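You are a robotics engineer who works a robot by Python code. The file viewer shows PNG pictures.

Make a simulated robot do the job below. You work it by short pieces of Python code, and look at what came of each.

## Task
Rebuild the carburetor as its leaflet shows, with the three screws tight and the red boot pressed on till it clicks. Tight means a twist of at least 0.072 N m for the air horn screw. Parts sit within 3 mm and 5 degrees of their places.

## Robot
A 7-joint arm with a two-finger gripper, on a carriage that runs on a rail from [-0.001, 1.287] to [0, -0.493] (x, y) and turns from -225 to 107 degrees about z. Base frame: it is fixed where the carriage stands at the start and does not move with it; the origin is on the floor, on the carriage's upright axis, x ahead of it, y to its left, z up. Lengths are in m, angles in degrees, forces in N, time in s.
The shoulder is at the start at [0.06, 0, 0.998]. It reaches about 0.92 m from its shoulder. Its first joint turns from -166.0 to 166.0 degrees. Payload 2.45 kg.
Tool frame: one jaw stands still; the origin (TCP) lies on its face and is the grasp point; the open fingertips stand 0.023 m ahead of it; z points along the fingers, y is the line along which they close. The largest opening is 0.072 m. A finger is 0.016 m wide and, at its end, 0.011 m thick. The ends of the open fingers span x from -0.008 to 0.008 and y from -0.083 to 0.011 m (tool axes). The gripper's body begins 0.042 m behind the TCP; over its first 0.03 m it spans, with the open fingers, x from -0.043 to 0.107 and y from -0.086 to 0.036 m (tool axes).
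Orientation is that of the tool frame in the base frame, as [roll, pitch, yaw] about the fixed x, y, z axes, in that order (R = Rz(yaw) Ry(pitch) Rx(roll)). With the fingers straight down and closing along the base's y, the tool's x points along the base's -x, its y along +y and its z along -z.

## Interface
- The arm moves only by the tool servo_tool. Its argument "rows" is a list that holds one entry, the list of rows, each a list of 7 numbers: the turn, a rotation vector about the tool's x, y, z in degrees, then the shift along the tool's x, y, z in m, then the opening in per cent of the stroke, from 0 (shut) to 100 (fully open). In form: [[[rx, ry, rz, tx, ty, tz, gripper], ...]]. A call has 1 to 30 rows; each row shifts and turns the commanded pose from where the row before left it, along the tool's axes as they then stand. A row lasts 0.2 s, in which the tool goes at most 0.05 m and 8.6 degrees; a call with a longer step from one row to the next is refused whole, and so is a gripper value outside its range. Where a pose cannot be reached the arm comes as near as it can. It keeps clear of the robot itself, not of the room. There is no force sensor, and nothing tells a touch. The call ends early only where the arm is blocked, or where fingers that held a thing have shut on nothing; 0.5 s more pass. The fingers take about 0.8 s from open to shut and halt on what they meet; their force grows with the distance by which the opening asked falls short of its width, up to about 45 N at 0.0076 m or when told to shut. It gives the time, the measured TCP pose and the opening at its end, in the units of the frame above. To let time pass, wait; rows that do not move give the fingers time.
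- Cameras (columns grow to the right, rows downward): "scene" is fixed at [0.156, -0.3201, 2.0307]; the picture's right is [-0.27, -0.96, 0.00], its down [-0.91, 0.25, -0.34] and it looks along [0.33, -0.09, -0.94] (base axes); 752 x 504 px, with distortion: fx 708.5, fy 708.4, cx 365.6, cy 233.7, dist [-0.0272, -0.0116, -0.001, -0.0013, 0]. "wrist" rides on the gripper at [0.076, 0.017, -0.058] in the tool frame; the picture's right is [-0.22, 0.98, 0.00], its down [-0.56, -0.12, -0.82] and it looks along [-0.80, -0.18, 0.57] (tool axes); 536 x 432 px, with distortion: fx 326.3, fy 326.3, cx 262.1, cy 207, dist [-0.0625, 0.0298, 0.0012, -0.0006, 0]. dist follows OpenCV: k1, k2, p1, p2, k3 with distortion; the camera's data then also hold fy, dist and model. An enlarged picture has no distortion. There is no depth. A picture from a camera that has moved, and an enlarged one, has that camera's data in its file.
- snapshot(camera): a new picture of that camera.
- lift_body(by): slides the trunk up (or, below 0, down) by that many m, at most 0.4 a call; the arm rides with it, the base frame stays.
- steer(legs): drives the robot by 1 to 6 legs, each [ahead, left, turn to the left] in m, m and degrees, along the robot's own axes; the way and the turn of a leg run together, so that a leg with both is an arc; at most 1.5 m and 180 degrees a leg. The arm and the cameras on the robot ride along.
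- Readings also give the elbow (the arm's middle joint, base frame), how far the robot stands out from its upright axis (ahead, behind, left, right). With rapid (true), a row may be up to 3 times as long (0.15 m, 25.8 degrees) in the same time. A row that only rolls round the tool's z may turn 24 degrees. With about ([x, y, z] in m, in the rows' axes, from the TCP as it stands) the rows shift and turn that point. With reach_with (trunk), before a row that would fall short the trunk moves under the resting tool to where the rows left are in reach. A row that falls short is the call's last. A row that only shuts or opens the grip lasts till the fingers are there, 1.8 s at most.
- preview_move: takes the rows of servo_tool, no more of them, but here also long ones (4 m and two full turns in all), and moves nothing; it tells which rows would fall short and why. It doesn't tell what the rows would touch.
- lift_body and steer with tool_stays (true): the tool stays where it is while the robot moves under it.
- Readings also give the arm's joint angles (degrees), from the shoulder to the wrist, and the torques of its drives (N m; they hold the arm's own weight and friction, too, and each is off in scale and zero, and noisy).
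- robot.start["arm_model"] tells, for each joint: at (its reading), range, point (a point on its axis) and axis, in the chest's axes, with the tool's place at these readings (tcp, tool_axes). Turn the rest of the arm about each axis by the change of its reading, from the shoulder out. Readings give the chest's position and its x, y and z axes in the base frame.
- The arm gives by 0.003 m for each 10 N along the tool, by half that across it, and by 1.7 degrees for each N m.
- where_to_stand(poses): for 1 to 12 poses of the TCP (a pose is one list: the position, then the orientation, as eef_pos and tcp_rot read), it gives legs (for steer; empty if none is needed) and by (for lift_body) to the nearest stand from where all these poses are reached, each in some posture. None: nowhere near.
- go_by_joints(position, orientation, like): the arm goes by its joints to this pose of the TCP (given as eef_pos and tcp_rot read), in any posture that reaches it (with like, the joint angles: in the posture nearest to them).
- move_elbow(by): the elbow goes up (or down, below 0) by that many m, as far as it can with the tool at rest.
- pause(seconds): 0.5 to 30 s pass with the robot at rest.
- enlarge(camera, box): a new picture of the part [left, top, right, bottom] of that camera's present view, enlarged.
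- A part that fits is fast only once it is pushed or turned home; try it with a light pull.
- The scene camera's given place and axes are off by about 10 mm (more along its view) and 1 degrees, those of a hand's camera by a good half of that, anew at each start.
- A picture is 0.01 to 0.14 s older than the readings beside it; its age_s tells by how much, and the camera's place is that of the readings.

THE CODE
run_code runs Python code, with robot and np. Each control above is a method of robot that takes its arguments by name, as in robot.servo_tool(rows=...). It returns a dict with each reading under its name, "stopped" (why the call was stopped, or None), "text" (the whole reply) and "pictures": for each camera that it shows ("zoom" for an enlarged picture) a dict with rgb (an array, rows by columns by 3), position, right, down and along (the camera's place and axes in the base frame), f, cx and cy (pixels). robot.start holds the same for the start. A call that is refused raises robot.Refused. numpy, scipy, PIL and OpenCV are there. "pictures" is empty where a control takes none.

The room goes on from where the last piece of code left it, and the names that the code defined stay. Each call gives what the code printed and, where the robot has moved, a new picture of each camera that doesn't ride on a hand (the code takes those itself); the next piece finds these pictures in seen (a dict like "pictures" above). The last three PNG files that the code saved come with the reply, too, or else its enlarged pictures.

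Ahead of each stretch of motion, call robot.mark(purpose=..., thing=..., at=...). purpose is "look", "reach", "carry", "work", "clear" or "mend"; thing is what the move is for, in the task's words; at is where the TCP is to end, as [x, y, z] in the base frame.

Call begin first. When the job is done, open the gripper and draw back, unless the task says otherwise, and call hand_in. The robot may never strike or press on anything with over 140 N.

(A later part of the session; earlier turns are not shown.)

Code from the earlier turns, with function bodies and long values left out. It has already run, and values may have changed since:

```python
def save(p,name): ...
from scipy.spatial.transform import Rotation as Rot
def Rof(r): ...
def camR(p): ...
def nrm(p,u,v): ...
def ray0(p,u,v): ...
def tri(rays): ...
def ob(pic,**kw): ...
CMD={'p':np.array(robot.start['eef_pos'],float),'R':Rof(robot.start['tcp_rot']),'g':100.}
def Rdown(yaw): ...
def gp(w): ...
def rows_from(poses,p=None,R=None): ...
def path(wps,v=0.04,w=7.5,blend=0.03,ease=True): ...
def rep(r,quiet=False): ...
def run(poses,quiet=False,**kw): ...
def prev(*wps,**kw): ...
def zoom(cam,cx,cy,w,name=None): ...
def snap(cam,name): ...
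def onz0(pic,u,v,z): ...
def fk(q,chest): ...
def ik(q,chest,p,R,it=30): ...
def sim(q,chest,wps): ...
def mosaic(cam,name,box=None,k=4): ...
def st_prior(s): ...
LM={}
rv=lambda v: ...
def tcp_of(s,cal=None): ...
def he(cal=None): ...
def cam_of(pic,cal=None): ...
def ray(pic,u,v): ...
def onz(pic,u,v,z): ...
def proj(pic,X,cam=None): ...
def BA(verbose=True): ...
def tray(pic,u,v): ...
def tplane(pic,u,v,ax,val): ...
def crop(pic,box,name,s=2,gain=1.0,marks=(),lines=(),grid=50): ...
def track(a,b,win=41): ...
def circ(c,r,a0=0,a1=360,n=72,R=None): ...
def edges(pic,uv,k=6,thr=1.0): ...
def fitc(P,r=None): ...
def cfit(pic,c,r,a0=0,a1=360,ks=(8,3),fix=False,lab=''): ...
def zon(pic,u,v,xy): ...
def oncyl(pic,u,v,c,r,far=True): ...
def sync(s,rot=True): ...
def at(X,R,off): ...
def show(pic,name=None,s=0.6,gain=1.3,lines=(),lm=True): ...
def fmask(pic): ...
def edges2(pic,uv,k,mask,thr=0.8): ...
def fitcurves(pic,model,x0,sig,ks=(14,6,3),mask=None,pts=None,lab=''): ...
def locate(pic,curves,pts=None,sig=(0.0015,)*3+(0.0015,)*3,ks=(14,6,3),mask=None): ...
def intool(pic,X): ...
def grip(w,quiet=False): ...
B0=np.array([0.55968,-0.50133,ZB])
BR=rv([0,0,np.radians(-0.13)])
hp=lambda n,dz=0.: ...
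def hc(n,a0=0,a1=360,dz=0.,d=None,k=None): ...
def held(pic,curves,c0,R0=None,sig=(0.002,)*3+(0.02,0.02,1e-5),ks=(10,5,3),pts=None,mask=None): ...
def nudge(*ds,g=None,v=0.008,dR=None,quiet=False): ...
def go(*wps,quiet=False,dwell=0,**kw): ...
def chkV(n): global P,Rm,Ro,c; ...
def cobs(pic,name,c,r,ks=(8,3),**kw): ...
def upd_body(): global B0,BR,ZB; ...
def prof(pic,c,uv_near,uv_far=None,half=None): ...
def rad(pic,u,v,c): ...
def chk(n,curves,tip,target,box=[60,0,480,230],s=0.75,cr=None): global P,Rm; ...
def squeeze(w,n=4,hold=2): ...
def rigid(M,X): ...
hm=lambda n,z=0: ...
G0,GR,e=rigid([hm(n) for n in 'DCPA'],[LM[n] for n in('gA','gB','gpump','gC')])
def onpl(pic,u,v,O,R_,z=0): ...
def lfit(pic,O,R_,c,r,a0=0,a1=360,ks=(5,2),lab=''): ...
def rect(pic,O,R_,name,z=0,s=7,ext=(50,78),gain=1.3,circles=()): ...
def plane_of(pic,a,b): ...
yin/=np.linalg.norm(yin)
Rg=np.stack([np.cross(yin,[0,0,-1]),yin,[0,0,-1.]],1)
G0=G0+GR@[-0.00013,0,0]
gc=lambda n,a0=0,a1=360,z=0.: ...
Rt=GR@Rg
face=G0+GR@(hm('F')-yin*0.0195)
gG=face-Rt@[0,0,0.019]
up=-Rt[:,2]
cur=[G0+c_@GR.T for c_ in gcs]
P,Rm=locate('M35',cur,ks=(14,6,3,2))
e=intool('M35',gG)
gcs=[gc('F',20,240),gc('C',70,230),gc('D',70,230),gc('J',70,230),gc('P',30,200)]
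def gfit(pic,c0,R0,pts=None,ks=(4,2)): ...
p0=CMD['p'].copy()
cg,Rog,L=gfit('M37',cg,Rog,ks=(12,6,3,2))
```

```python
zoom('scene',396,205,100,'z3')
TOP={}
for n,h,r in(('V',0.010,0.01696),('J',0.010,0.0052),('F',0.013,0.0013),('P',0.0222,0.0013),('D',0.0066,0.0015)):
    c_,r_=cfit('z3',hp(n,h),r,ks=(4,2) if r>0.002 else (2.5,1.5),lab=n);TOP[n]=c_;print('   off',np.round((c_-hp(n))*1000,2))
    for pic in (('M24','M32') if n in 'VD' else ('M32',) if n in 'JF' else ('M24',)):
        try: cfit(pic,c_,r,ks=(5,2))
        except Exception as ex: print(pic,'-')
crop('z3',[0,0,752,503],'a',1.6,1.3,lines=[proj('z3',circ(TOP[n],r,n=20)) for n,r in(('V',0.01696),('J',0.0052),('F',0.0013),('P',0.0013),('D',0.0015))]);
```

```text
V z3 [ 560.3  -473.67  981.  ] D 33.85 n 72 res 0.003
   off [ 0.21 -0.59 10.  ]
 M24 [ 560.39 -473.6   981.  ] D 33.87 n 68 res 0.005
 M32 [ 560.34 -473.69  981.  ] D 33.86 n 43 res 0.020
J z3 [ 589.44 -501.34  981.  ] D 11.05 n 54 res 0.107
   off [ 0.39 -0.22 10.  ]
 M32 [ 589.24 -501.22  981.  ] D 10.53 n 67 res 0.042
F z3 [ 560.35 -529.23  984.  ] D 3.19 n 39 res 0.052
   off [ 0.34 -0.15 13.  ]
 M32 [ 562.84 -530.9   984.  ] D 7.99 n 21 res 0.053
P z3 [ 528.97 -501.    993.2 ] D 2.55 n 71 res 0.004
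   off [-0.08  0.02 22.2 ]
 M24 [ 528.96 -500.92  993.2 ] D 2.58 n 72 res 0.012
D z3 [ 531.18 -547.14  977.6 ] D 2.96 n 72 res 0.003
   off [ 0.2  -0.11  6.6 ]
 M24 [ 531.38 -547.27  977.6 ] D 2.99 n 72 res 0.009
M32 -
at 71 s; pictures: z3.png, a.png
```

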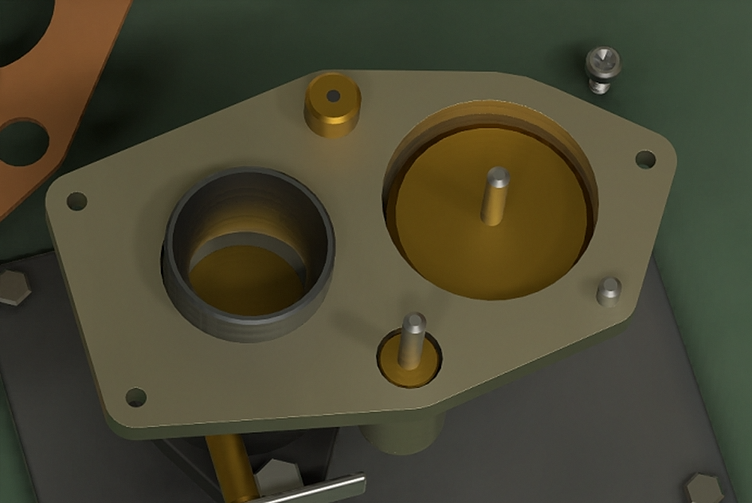

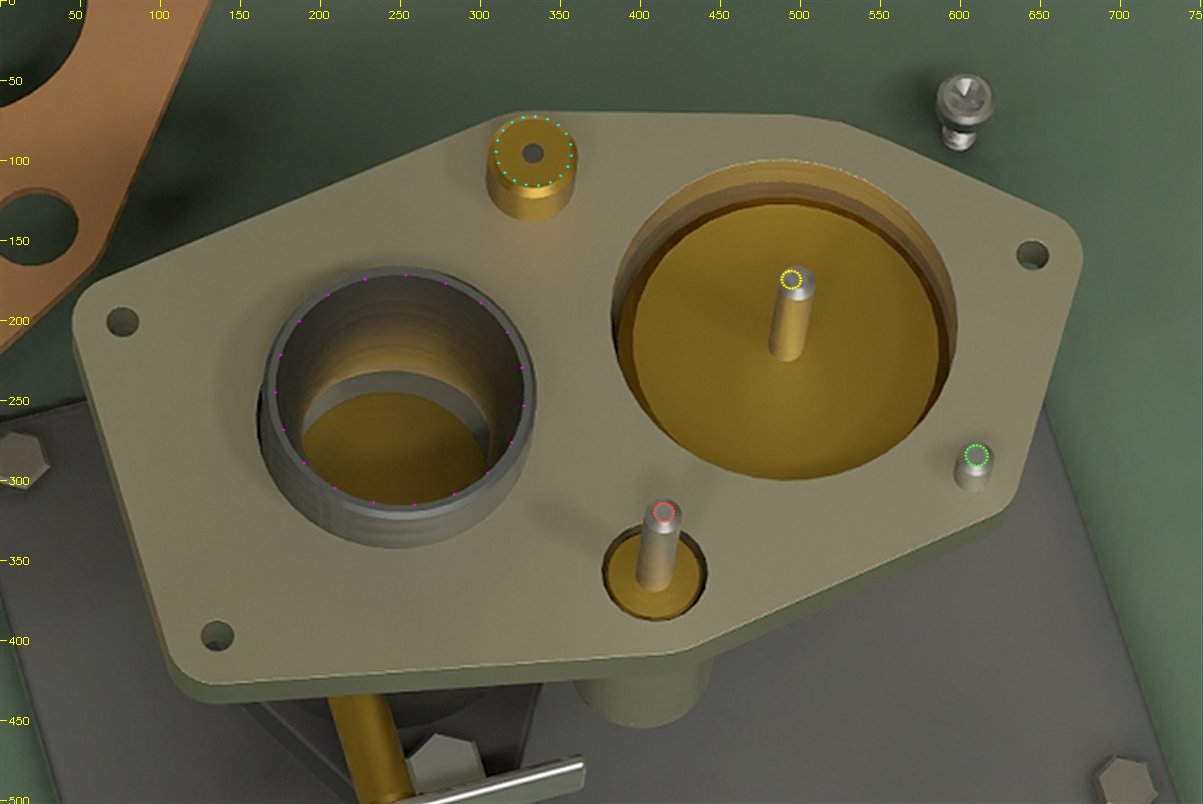

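```python
TOP['F'],e=tri([ray('z3',498,174),ray('M32',310,338),ray('M31',215,614)]);print((TOP['F']-hp('F'))*1000,e)
TOP['J'],e=tri([ray('z3',333,95.7),ray('M32',740,462.5)]);print((TOP['J']-hp('J'))*1000,e)
TOP['D']=hp('D',0.007)
Rp=BR@Rog.T;tG=B0+[0,0,0.0023]-Rp@cg;print(tG,Rot.from_matrix(Rp).as_euler('xyz',degrees=True))
wps=[([0.645,-0.375,1.05],Rof([180,0,18]),None),([0.60,-0.45,1.06],Rdown(80),None),(tG+[0,0,0.055],Rp,None),(tG+[0,0,0.018],Rp,None)]
prev(*wps,blend=0.025)
robot.mark(purpose='carry',thing='gasket',at=tG.tolist())
go(*wps,blend=0.025,v=0.03,w=8,dwell=1)
mosaic('wrist','M38',[130,0,536,230]);cg,Rog,L=gfit('M38',cg,Rog,ks=(6,3,2))
tc=[circ(TOP[n],r,n=24) for n,r in(('V',0.01696),('J',0.0052),('F',0.0013),('P',0.0013),('D',0.0015))]
show('M38',s=0.8,lines=L+[proj('M38',c_) for c_ in tc+[hc('F')]],lm=False)
```

```text
[ 0.2363 -0.9323 12.7696] [np.float64(0.00010492520877604612), np.float64(0.00023602660256700356), np.float64(0.0001370096092208154)]
[-0.1208  0.0613 10.4066] [np.float64(2.8697280520427843e-05), np.float64(2.8697280520698585e-05)]
[ 0.5485 -0.5473  0.9929] [179.8464   0.1063 147.2928]
24 rows: every row is in reach
t 76.2 pos [0.5483, -0.5496, 1.0106] rot [179.9, -0.3, 147.2] open 0.0155 | err mm [-0.2 -2.3 -0.3] deg [ 0.17  0.37 -0.09] stopped None
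   q [22.4, 29.1, 1.8, 93.5, -19.4, 67.7, -6.2] tau [0.69, -21.96, -0.29, -7.87, 0.19, -0.15, 0.09] chest [0.0004, -0.3591, 0.9987]
held fit [(41, 0.29), (11, 0.19), (20, 0.25), (17, 0.41), (12, 0.37)] sd [0.07 0.02 0.09 1.47 2.26 0.99]
  in tool [15.3  45.08 19.66] tilt [ 0.    0.1  -0.01]
gasket rel. nominal [ 0.1556  0.2115 -0.8027] band in tool [-0.0001  0.0012  0.0196]
at 76 s; pictures: scene, M38s.png
```

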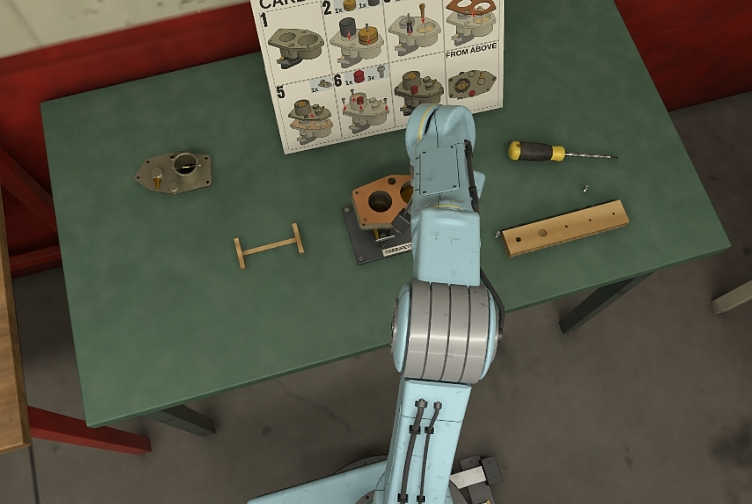

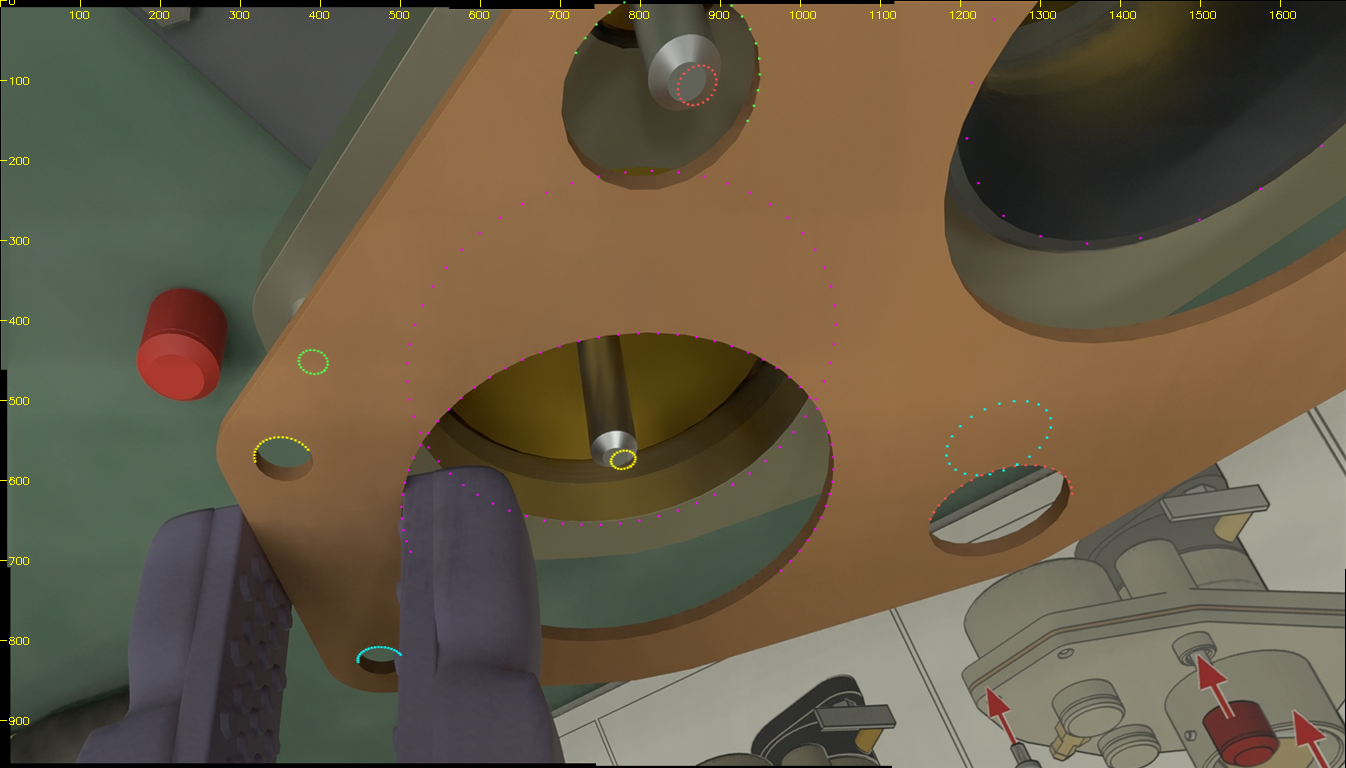

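```python
def gchk(pic,pts=None,new=True,cur=None,ks=(12,6,3,2)):
    global P,Rm,cg,Rog
    if new: mosaic('wrist',pic,[130,0,536,230])
    cg,Rog,L=gfit(pic,cg,Rog,ks=(6,3,2))
    cur=cur or [circ(TOP['V'],0.01696,-100,0,n=40),hc('F',-70,20),circ(TOP['P'],0.00128,n=16),circ(TOP['P']-[0,0,0.0013],0.0025,60,260,n=16)]
    P,Rm=locate(pic,cur,pts,ks=ks)
    for n in 'VJD': print(n,'gasket hole (underside) - target top',np.round((P+Rm@(cg+Rog@(hm(n)-[0,0,0.0023]))-TOP[n])*1000,2))
    print('rot',Rot.from_matrix(Rm@Rog@BR.T).as_rotvec(degrees=True))
    show(pic,s=0.7,lines=[proj(pic,c_) for c_ in cur]+L,lm=False)
    zoom('scene',386,203,80,'z4')
    crop('z4',[0,0,752,503],'b',1.3,1.3,lines=[proj('z4',P+(cg+gc(n)@Rog.T)@Rm.T) for n in 'ABJV']);
gchk('M38',{tuple(TOP['P']):(859,102),tuple(TOP['F']):(769.5,570)},False,ks=(4,2))
```

```text
held fit [(41, 0.29), (11, 0.18), (20, 0.25), (17, 0.41), (12, 0.37)] sd [0.07 0.02 0.09 1.47 2.26 0.98]
  in tool [15.3  45.08 19.66] tilt [-0.  0. -0.]
gasket rel. nominal [ 0.1528  0.2124 -0.8035] band in tool [-0.0001  0.0012  0.0196]
locate fit [(40, 0.25), (57, 0.23), (16, 0.46), (16, 0.03)] sd [0.07 0.03 0.11 0.75 1.01 0.6 ]
  TCP [ 548.36 -549.45 1011.37] [179.86  -0.18 147.15] vs reading [0.37 0.51 0.78] [-0.03 -0.01  0.05] vs cmd [-0.12 -2.17  0.46]
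V gasket hole (underside) - target top [-0.27 -1.52  8.67]
J gasket hole (underside) - target top [-0.01 -2.25  7.99]
D gasket hole (underside) - target top [-0.23 -2.05 11.58]
rot [ 0.2007  0.3371 -0.1311]
at 76 s; pictures: M38s.png, z4.png, b.png
```

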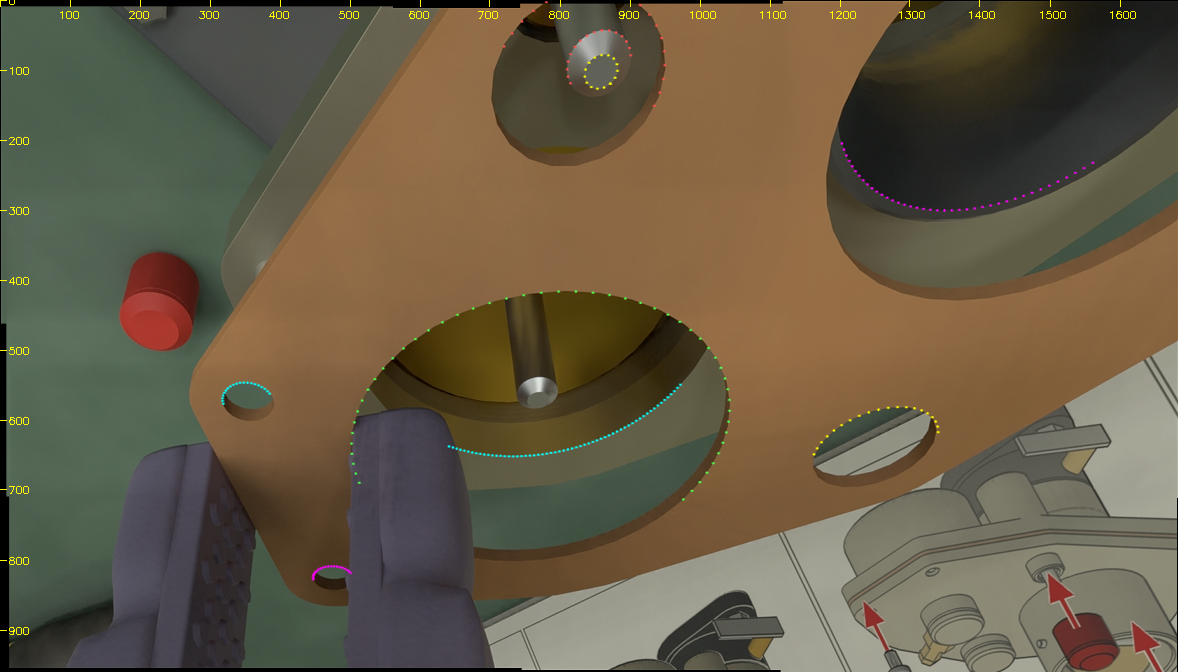

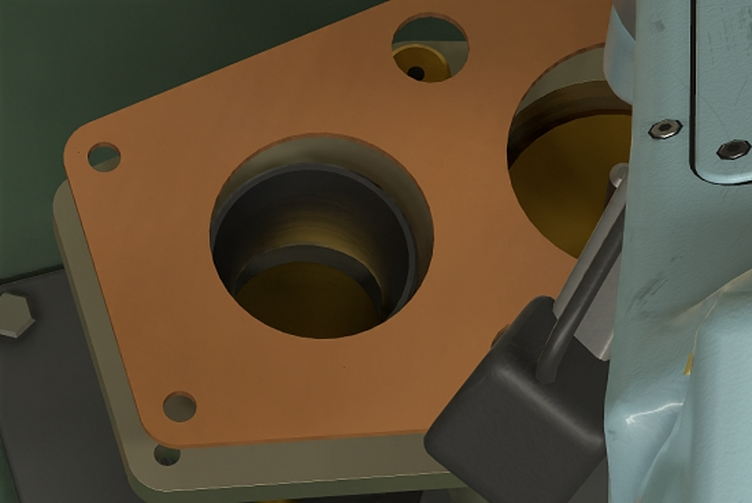

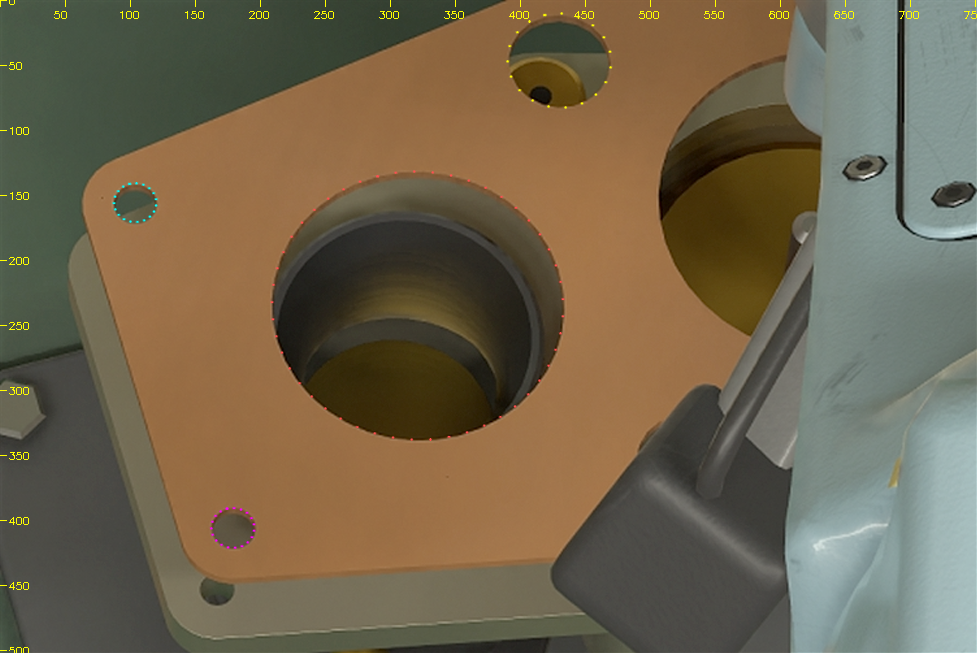

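```python
nudge([0.0,1.8,-7.2],v=0.005)
gchk('M39')
```

```text
t 77.0 pos [0.5491, -0.5455, 1.0049] rot [179.9, 0.0, 147.0] open 0.0155 | err mm [ 0.6 -0.   1.2] deg [ 0.01  0.12 -0.29] stopped None
   q [22.1, 29.3, 1.8, 94.4, -19.0, 66.2, -5.3] tau [0.59, -20.92, 0.29, -7.54, 0.06, -0.03, 0.01] chest [0.0004, -0.3591, 0.9987]
held fit [(41, 0.28), (11, 0.17), (20, 0.22), (17, 0.48), (12, 0.43)] sd [0.07 0.02 0.09 1.48 2.28 1.  ]
  in tool [15.3  45.08 19.67] tilt [ 0.01 -0.01 -0.  ]
gasket rel. nominal [ 0.1649  0.1981 -0.8037] band in tool [-0.0001  0.0012  0.0196]
locate fit [(39, 0.25), (50, 0.24), (16, 0.5), (16, 0.24)] sd [0.09 0.03 0.13 0.77 1.08 0.67]
  TCP [ 548.11 -546.02 1004.65] [179.95  -0.22 147.02] vs reading [-0.58 -0.22 -0.09] [-0.01 -0.01  0.06] vs cmd [-0.37 -0.54  0.94]
V gasket hole (underside) - target top [-0.38  1.85  1.84]
J gasket hole (underside) - target top [-0.18  1.07  1.16]
D gasket hole (underside) - target top [-0.51  1.39  4.88]
rot [ 0.1309  0.4085 -0.2591]
at 77 s; pictures: scene, M39s.png, z4.png, b.png
```

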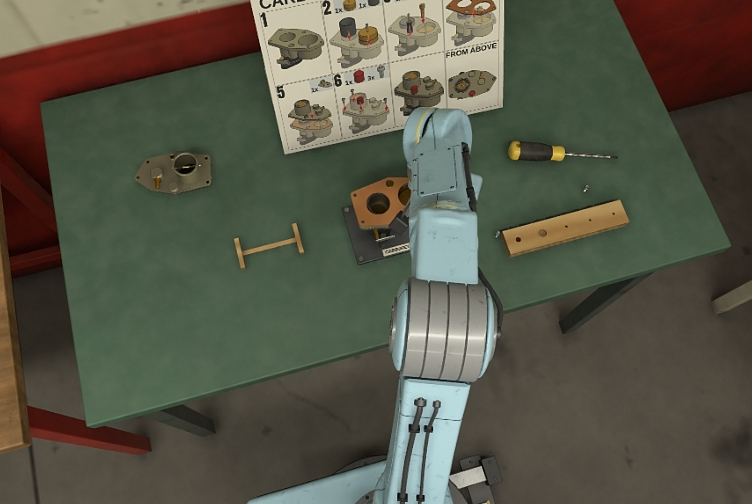

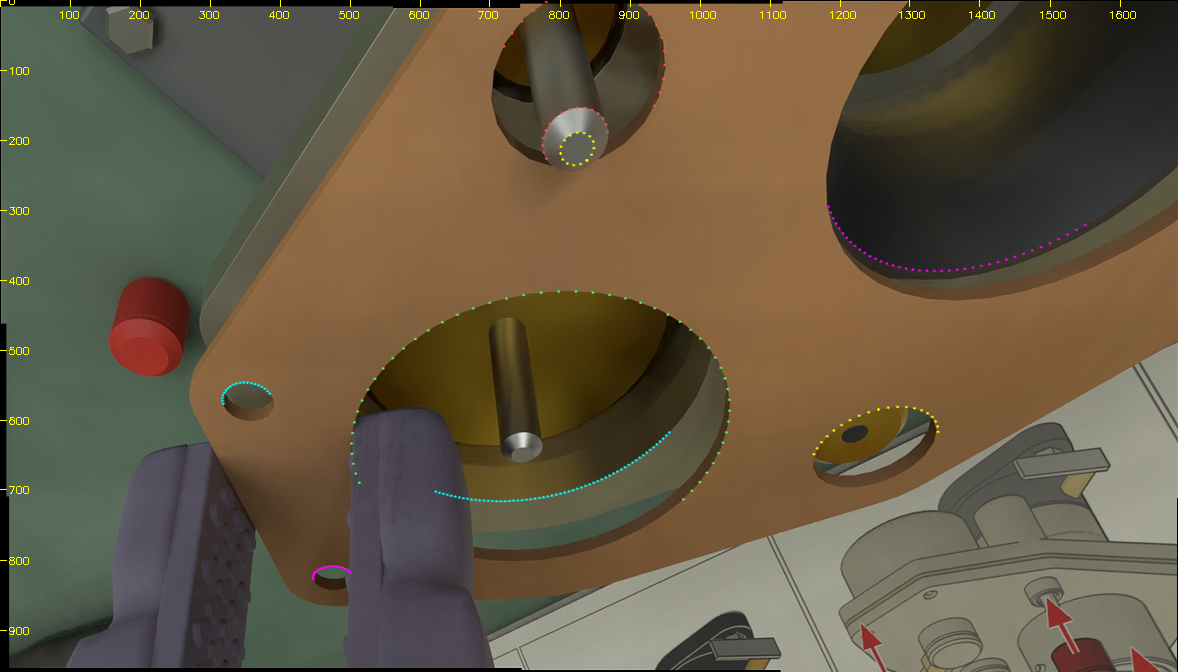

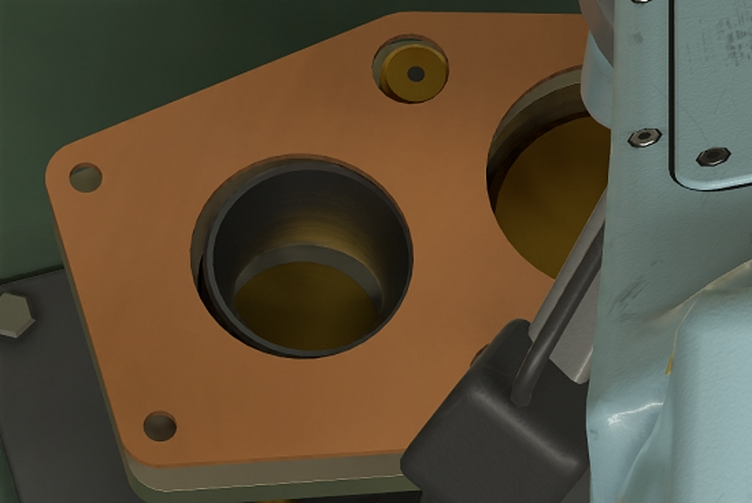

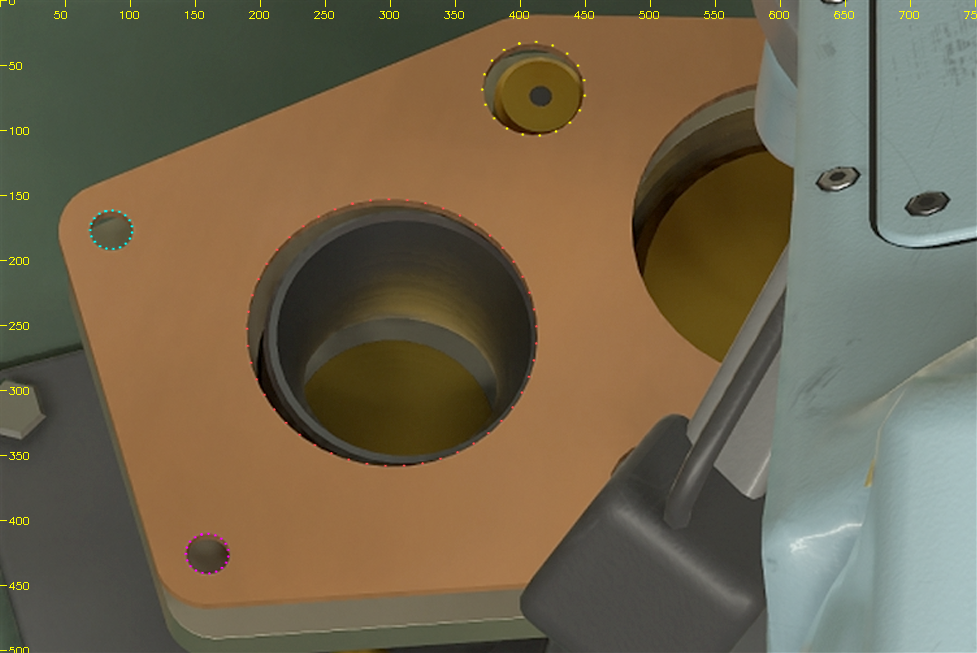

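```python
nudge([0.35,-1.3,-1.0],v=0.001)
gchk('M40')
```

```text
t 77.8 pos [0.5488, -0.5463, 1.0034] rot [179.9, -0.1, 147.0] open 0.0155 | err mm [-0.   0.5  0.7] deg [ 0.07  0.2  -0.29] stopped None
   q [22.2, 29.4, 1.8, 94.4, -19.0, 66.1, -5.4] tau [1.02, -21.33, 0.39, -7.68, 0.18, -0.19, 0.03] chest [0.0003, -0.3591, 0.9987]
held fit [(41, 0.27), (11, 0.18), (20, 0.24), (17, 0.44), (12, 0.32)] sd [0.07 0.02 0.09 1.46 2.27 0.99]
  in tool [15.29 45.08 19.68] tilt [ 0.   -0.01  0.01]
gasket rel. nominal [ 0.1686  0.1911 -0.7978] band in tool [-0.0001  0.0012  0.0196]
locate fit [(40, 0.23), (52, 0.24), (16, 0.48), (16, 0.12)] sd [0.08 0.03 0.12 0.73 1.04 0.65]
  TCP [ 547.86 -547.05 1003.55] [179.9   -0.18 147.08] vs reading [-0.74 -0.43 -0.07] [-0.03  0.02 -0.02] vs cmd [-0.97 -0.27  0.84]
V gasket hole (underside) - target top [-0.67  0.84  0.76]
J gasket hole (underside) - target top [-0.44  0.08  0.11]
D gasket hole (underside) - target top [-0.73  0.35  3.76]
rot [ 0.1439  0.3463 -0.2073]
at 78 s; pictures: scene, M40s.png, z4.png, b.png
```

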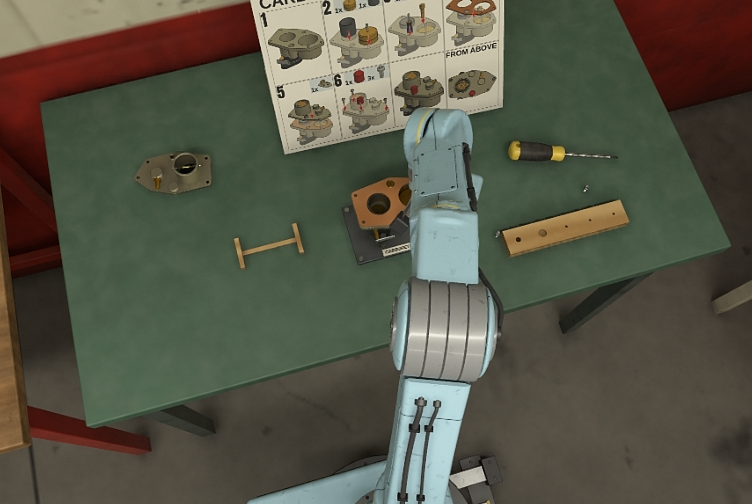

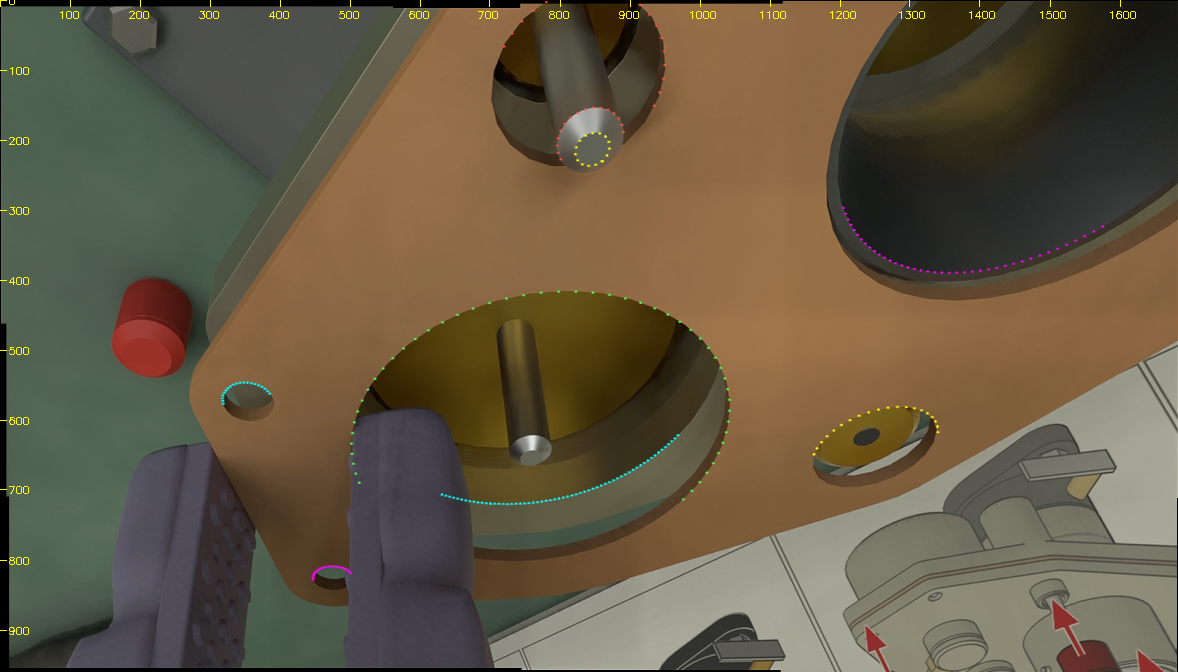

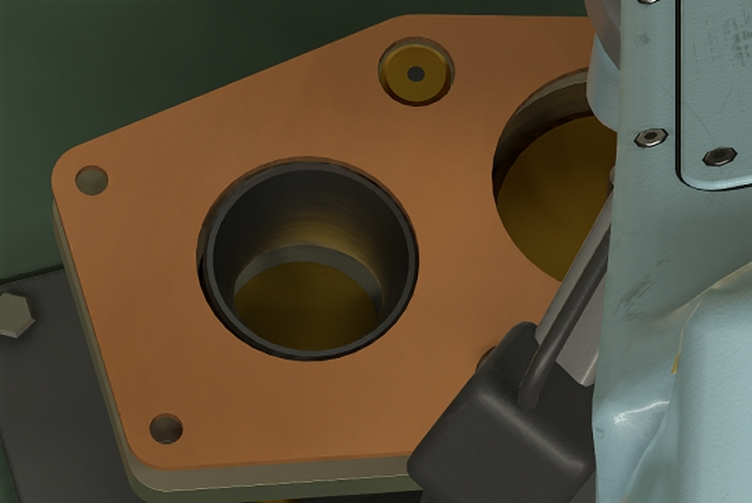

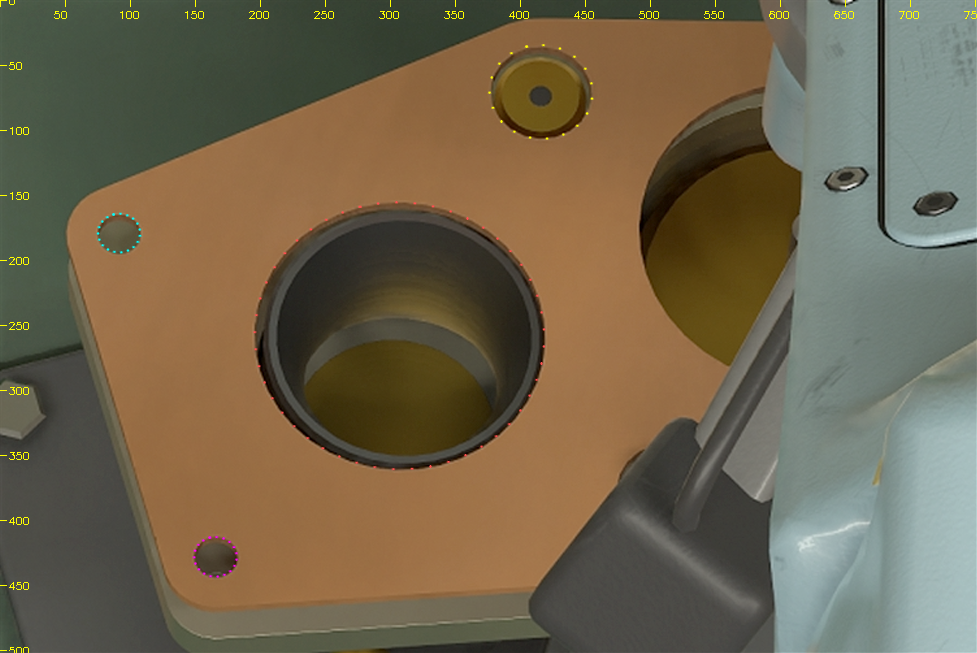

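```python
nudge([0.4,-0.5,-0.8],[0,0,-2.6],v=0.0015)
gchk('M41')
```

```text
t 78.9 pos [0.5485, -0.5464, 0.9999] rot [179.9, -0.1, 147.0] open 0.0155 | err mm [-0.7  0.9  0.6] deg [ 0.07  0.2  -0.29] stopped None
   q [22.1, 29.8, 1.8, 94.5, -18.8, 65.6, -5.2] tau [0.86, -21.04, -0.22, -7.06, 0.29, -0.23, 0.09] chest [0.0003, -0.3591, 0.9987]
held fit [(41, 0.27), (11, 0.2), (20, 0.21), (17, 0.54), (12, 0.29)] sd [0.07 0.02 0.09 1.49 2.31 1.  ]
  in tool [15.29 45.08 19.7 ] tilt [ 0.02 -0.    0.  ]
gasket rel. nominal [ 0.1846  0.1898 -0.797 ] band in tool [-0.0001  0.0012  0.0196]
locate fit [(24, 0.66), (51, 0.44), (2, 0.71), (6, 0.37)] sd [0.16 0.05 0.17 1.18 1.27 0.98]
  TCP [ 545.72 -545.56 1002.88] [179.89  -0.12 147.11] vs reading [-2.88  0.97  3.56] [-0.07  0.    0.04] vs cmd [-3.51  1.72  3.57]
V gasket hole (underside) - target top [-2.84  2.32  0.05]
J gasket hole (underside) - target top [-2.59  1.58 -0.56]
D gasket hole (underside) - target top [-2.85  1.81  3.07]
rot [ 0.105   0.305  -0.1705]
at 79 s; pictures: scene, M41s.png, z4.png, b.png
```

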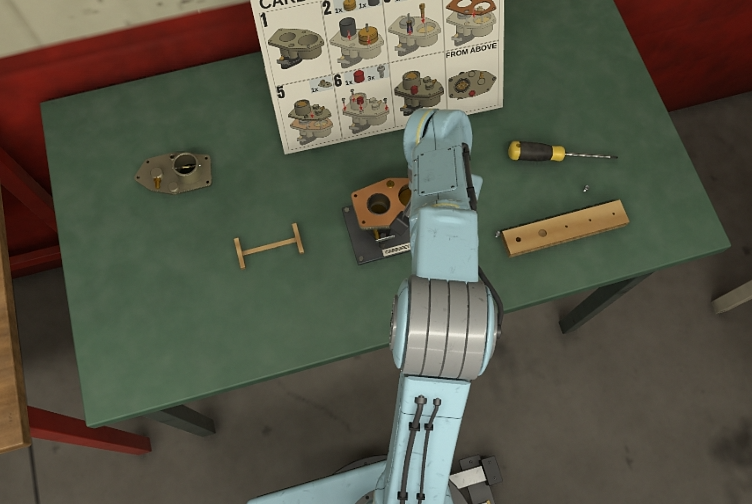

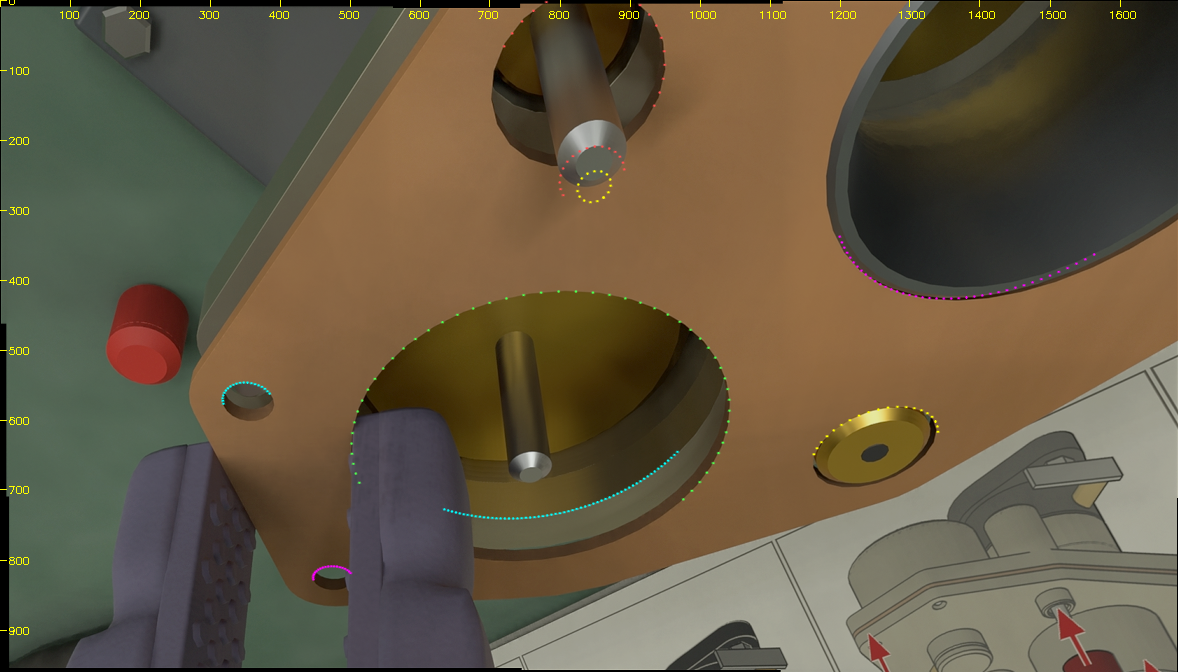

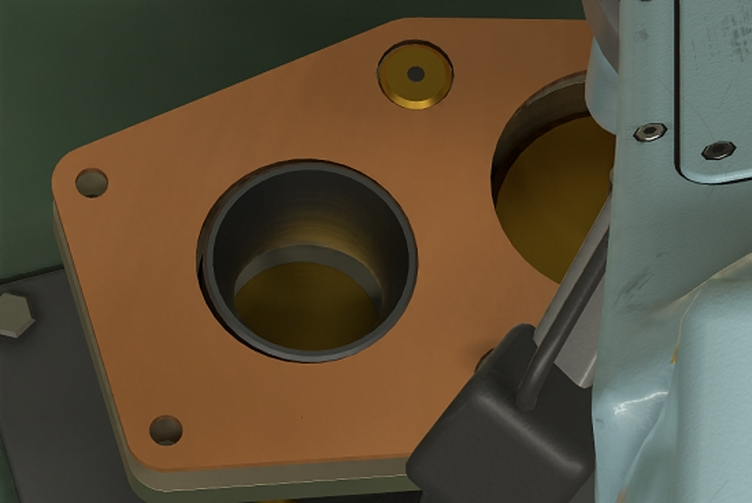

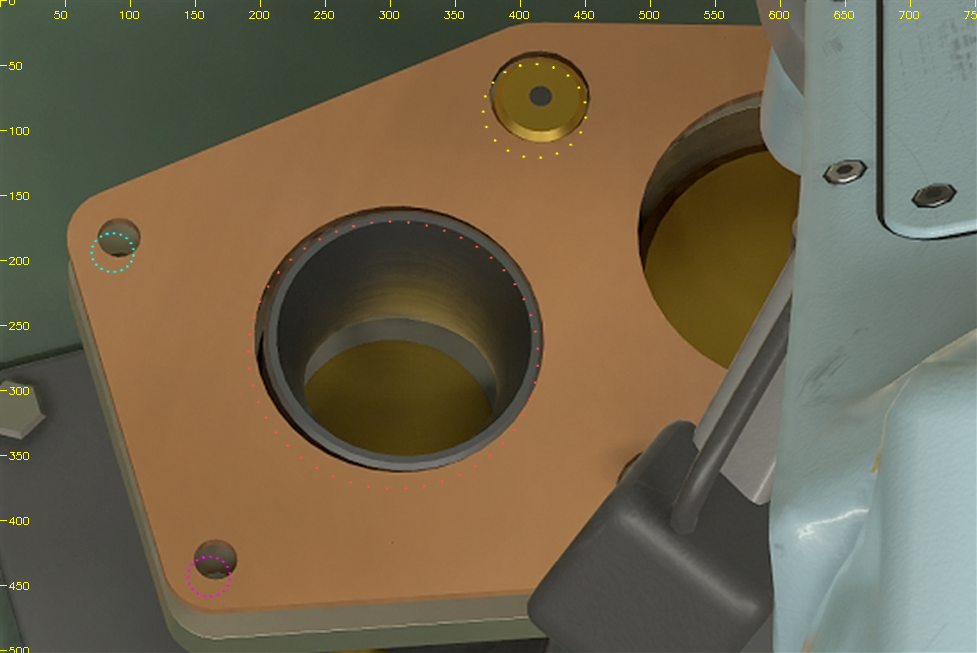

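```python
gchk('M41',{tuple(TOP['P']):(847,234),tuple(TOP['F']):(758,677)},False,ks=(4,2))
```

```text
held fit [(41, 0.27), (11, 0.2), (20, 0.23), (17, 0.53), (12, 0.38)] sd [0.07 0.02 0.09 1.5  2.32 1.02]
  in tool [15.28 45.08 19.7 ] tilt [0. 0. 0.]
gasket rel. nominal [ 0.1878  0.1908 -0.7957] band in tool [-0.0001  0.0012  0.0196]
locate fit [(40, 0.22), (51, 0.25), (16, 0.3), (15, 0.2)] sd [0.08 0.03 0.12 0.73 0.99 0.65]
  TCP [ 548.91 -547.33  999.87] [179.87  -0.16 147.08] vs reading [ 0.31 -0.8   0.55] [-0.03  0.02  0.01] vs cmd [-0.32 -0.05  0.56]
V gasket hole (underside) - target top [ 0.39  0.56 -2.92]
J gasket hole (underside) - target top [ 0.62 -0.2  -3.56]
D gasket hole (underside) - target top [0.33 0.07 0.07]
rot [ 0.1398  0.3265 -0.2091]
at 79 s; pictures: M41s.png, z4.png, b.png
```

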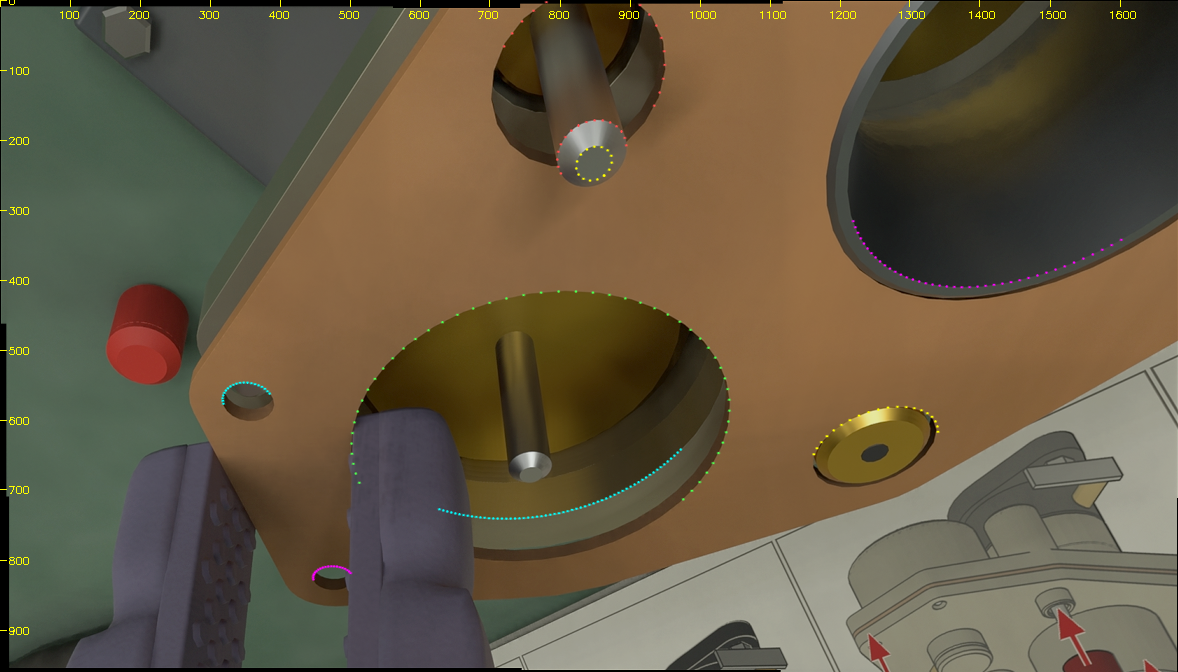

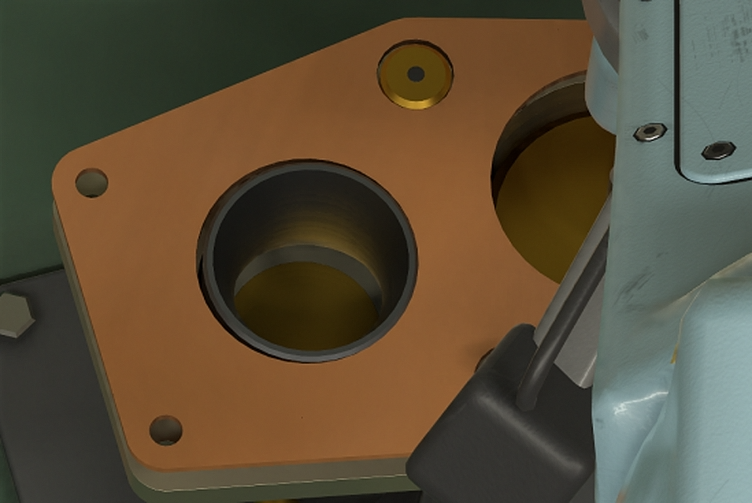

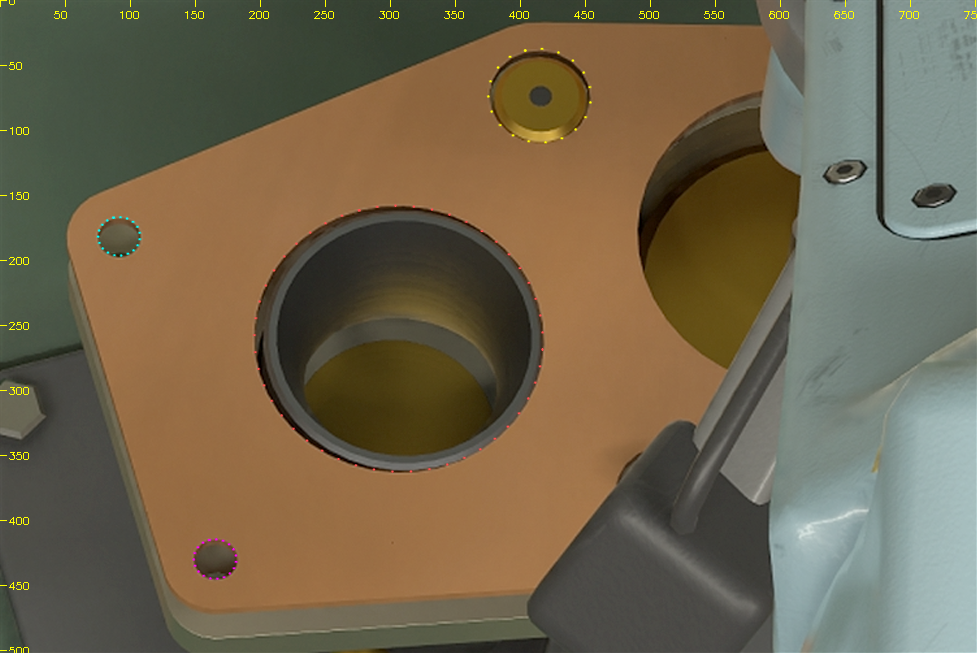

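```python
nudge([-0.3,0,-5.7],v=0.002)
mosaic('wrist','M42',[130,0,536,230]);cg,Rog,L=gfit('M42',cg,Rog,ks=(6,3,2));show('M42',s=0.7,lm=False,lines=[proj('M42',c_) for c_ in tc])
```

```text
t 80.1 pos [0.5477, -0.5473, 0.9954] rot [179.9, -0.1, 147.0] open 0.0155 | err mm [-1.2 -0.   1.8] deg [ 0.07  0.2  -0.29] stopped None
   q [22.2, 30.1, 1.7, 94.9, -18.5, 64.6, -4.9] tau [1.22, -21.05, -0.22, -6.91, 0.1, -0.19, -0.01] chest [0.0003, -0.359, 0.9987]
held fit [(41, 0.24), (11, 0.03), (20, 0.25), (18, 0.44), (12, 0.37)] sd [0.07 0.02 0.09 1.49 2.27 0.97]
  in tool [15.25 45.09 19.74] tilt [-0.01 -0.06  0.02]
gasket rel. nominal [ 0.1801  0.1298 -0.7788] band in tool [-0.0001  0.0012  0.0196]
at 80 s; pictures: scene, M42s.png
```

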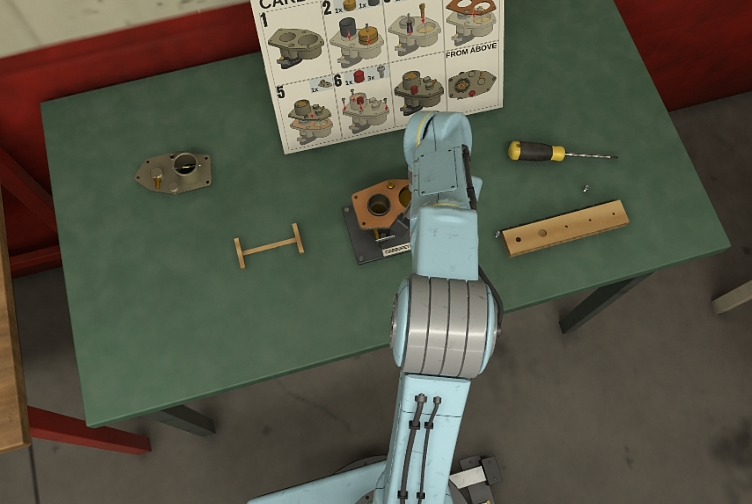

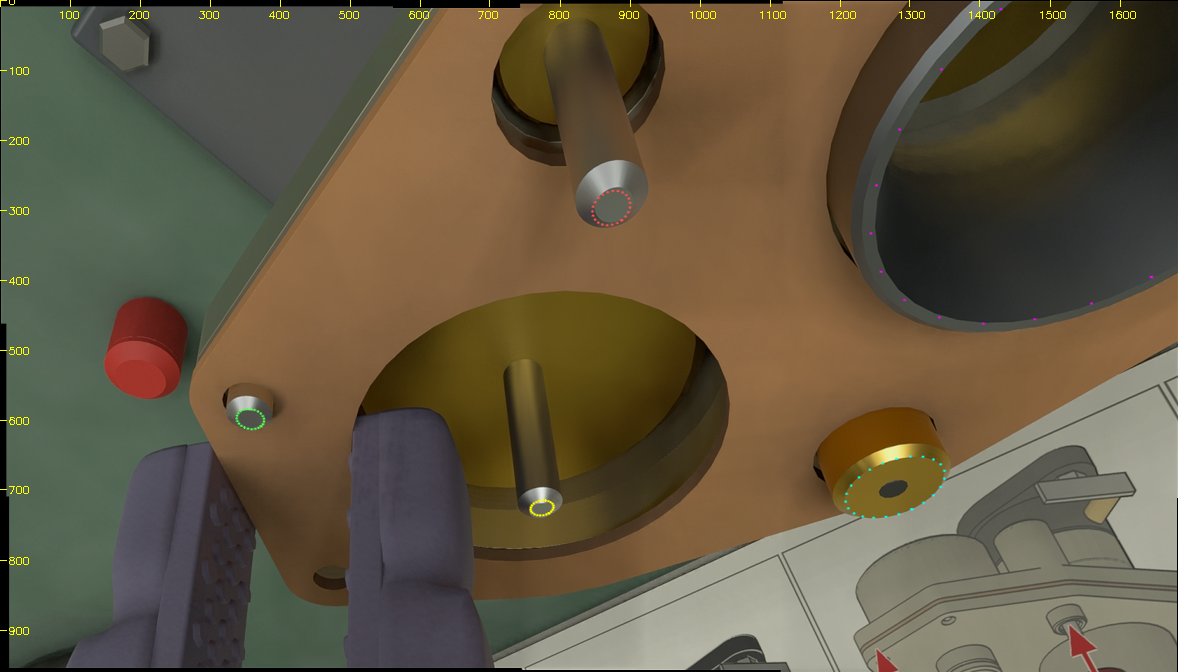

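```python
robot.mark(purpose='clear',thing='gasket',at=(CMD['p']+[0,0,0.04]).tolist())
grip(0.023)
CMD['p']+=np.array([-0.3,-0.5,0.6])/1000
sh=CMD['R']@[0,0.002,0]
go((CMD['p']+sh+[0,0,0.001],None,None),v=0.002)
go((CMD['p']+[0,0,0.04],None,None),v=0.02)
mosaic('wrist','M43',[130,0,536,230]);show('M43',s=0.7,lm=False,lines=[proj('M43',B0+[0,0,0.0023]+gc(n)@BR.T) for n in 'FJCV'])
H0,HR,e=rigid([hm(n) for n in 'ABCD'],[LM['horn'+n] for n in 'ABCD']);print(H0,Rot.from_matrix(HR).as_rotvec(degrees=True),e)
for n in 'ABCD': lfit('s4',H0,HR,hm(n),0.0029,ks=(2,1.5),lab=n)
lfit('s4',H0,HR,hm('V',33.5),0.0195,ks=(5,2),lab='tube in');lfit('s4',H0,HR,hm('V',32.5),0.0232,0,150,ks=(4,2),lab='tube out')
lfit('s4',H0,HR,hm('P',5),0.0035,ks=(4,2),lab='boss in')
rect('s4',H0,HR,'a')
```

```text
t 80.7 pos [0.5478, -0.5471, 0.9954] rot [179.9, -0.1, 147.0] open 0.0229 | err mm [-1.1  0.2  1.8] deg [ 0.07  0.2  -0.29] stopped None
   q [22.2, 30.1, 1.8, 94.9, -18.5, 64.6, -4.9] tau [1.5, -20.7, -0.14, -7.17, 0.06, -0.07, -0.02] chest [0.0003, -0.359, 0.9987]
t 81.8 pos [0.5493, -0.5456, 0.9958] rot [179.9, -0.1, 147.0] open 0.0229 | err mm [-0.4  0.5  0.6] deg [ 0.07  0.2  -0.29] stopped None
   q [21.9, 30.1, 1.7, 94.7, -18.6, 64.9, -4.8] tau [1.37, -21.83, 0.64, -6.83, 0.19, -0.25, 0.03] chest [0.0002, -0.3591, 0.9987]
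t 82.9 pos [0.5506, -0.5445, 1.0363] rot [179.9, 0.0, 147.0] open 0.0229 | err mm [0.9 1.6 1.1] deg [ 0.01  0.12 -0.29] stopped None
   q [21.7, 27.6, 1.5, 91.3, -20.7, 72.0, -7.3] tau [0.85, -21.2, 0.0, -7.52, 0.1, -0.1, -0.06] chest [0.0002, -0.359, 0.9987]
[ 0.7618 -0.1485  0.8667] [ -0.0468   0.021  171.1649] 0.0003550610626366157
A s4 [-24.05  59.95   0.  ] D 5.64 n 72 res 0.014
B s4 [23.98 59.99  0.  ] D 5.68 n 72 res 0.010
C s4 [ -0.03 -64.12   0.  ] D 5.65 n 72 res 0.020
D s4 [-29.07 -46.13   0.  ] D 5.67 n 72 res 0.012
tube in s4 [ 0.1  28.07 33.5 ] D 38.62 n 66 res 0.045
tube out s4 [-0.09 28.15 32.5 ] D 45.07 n 67 res 0.063
boss in s4 [-31.8   -0.39   5.  ] D 7.18 n 72 res 0.043
at 83 s; pictures: scene, M43s.png, a.png
```

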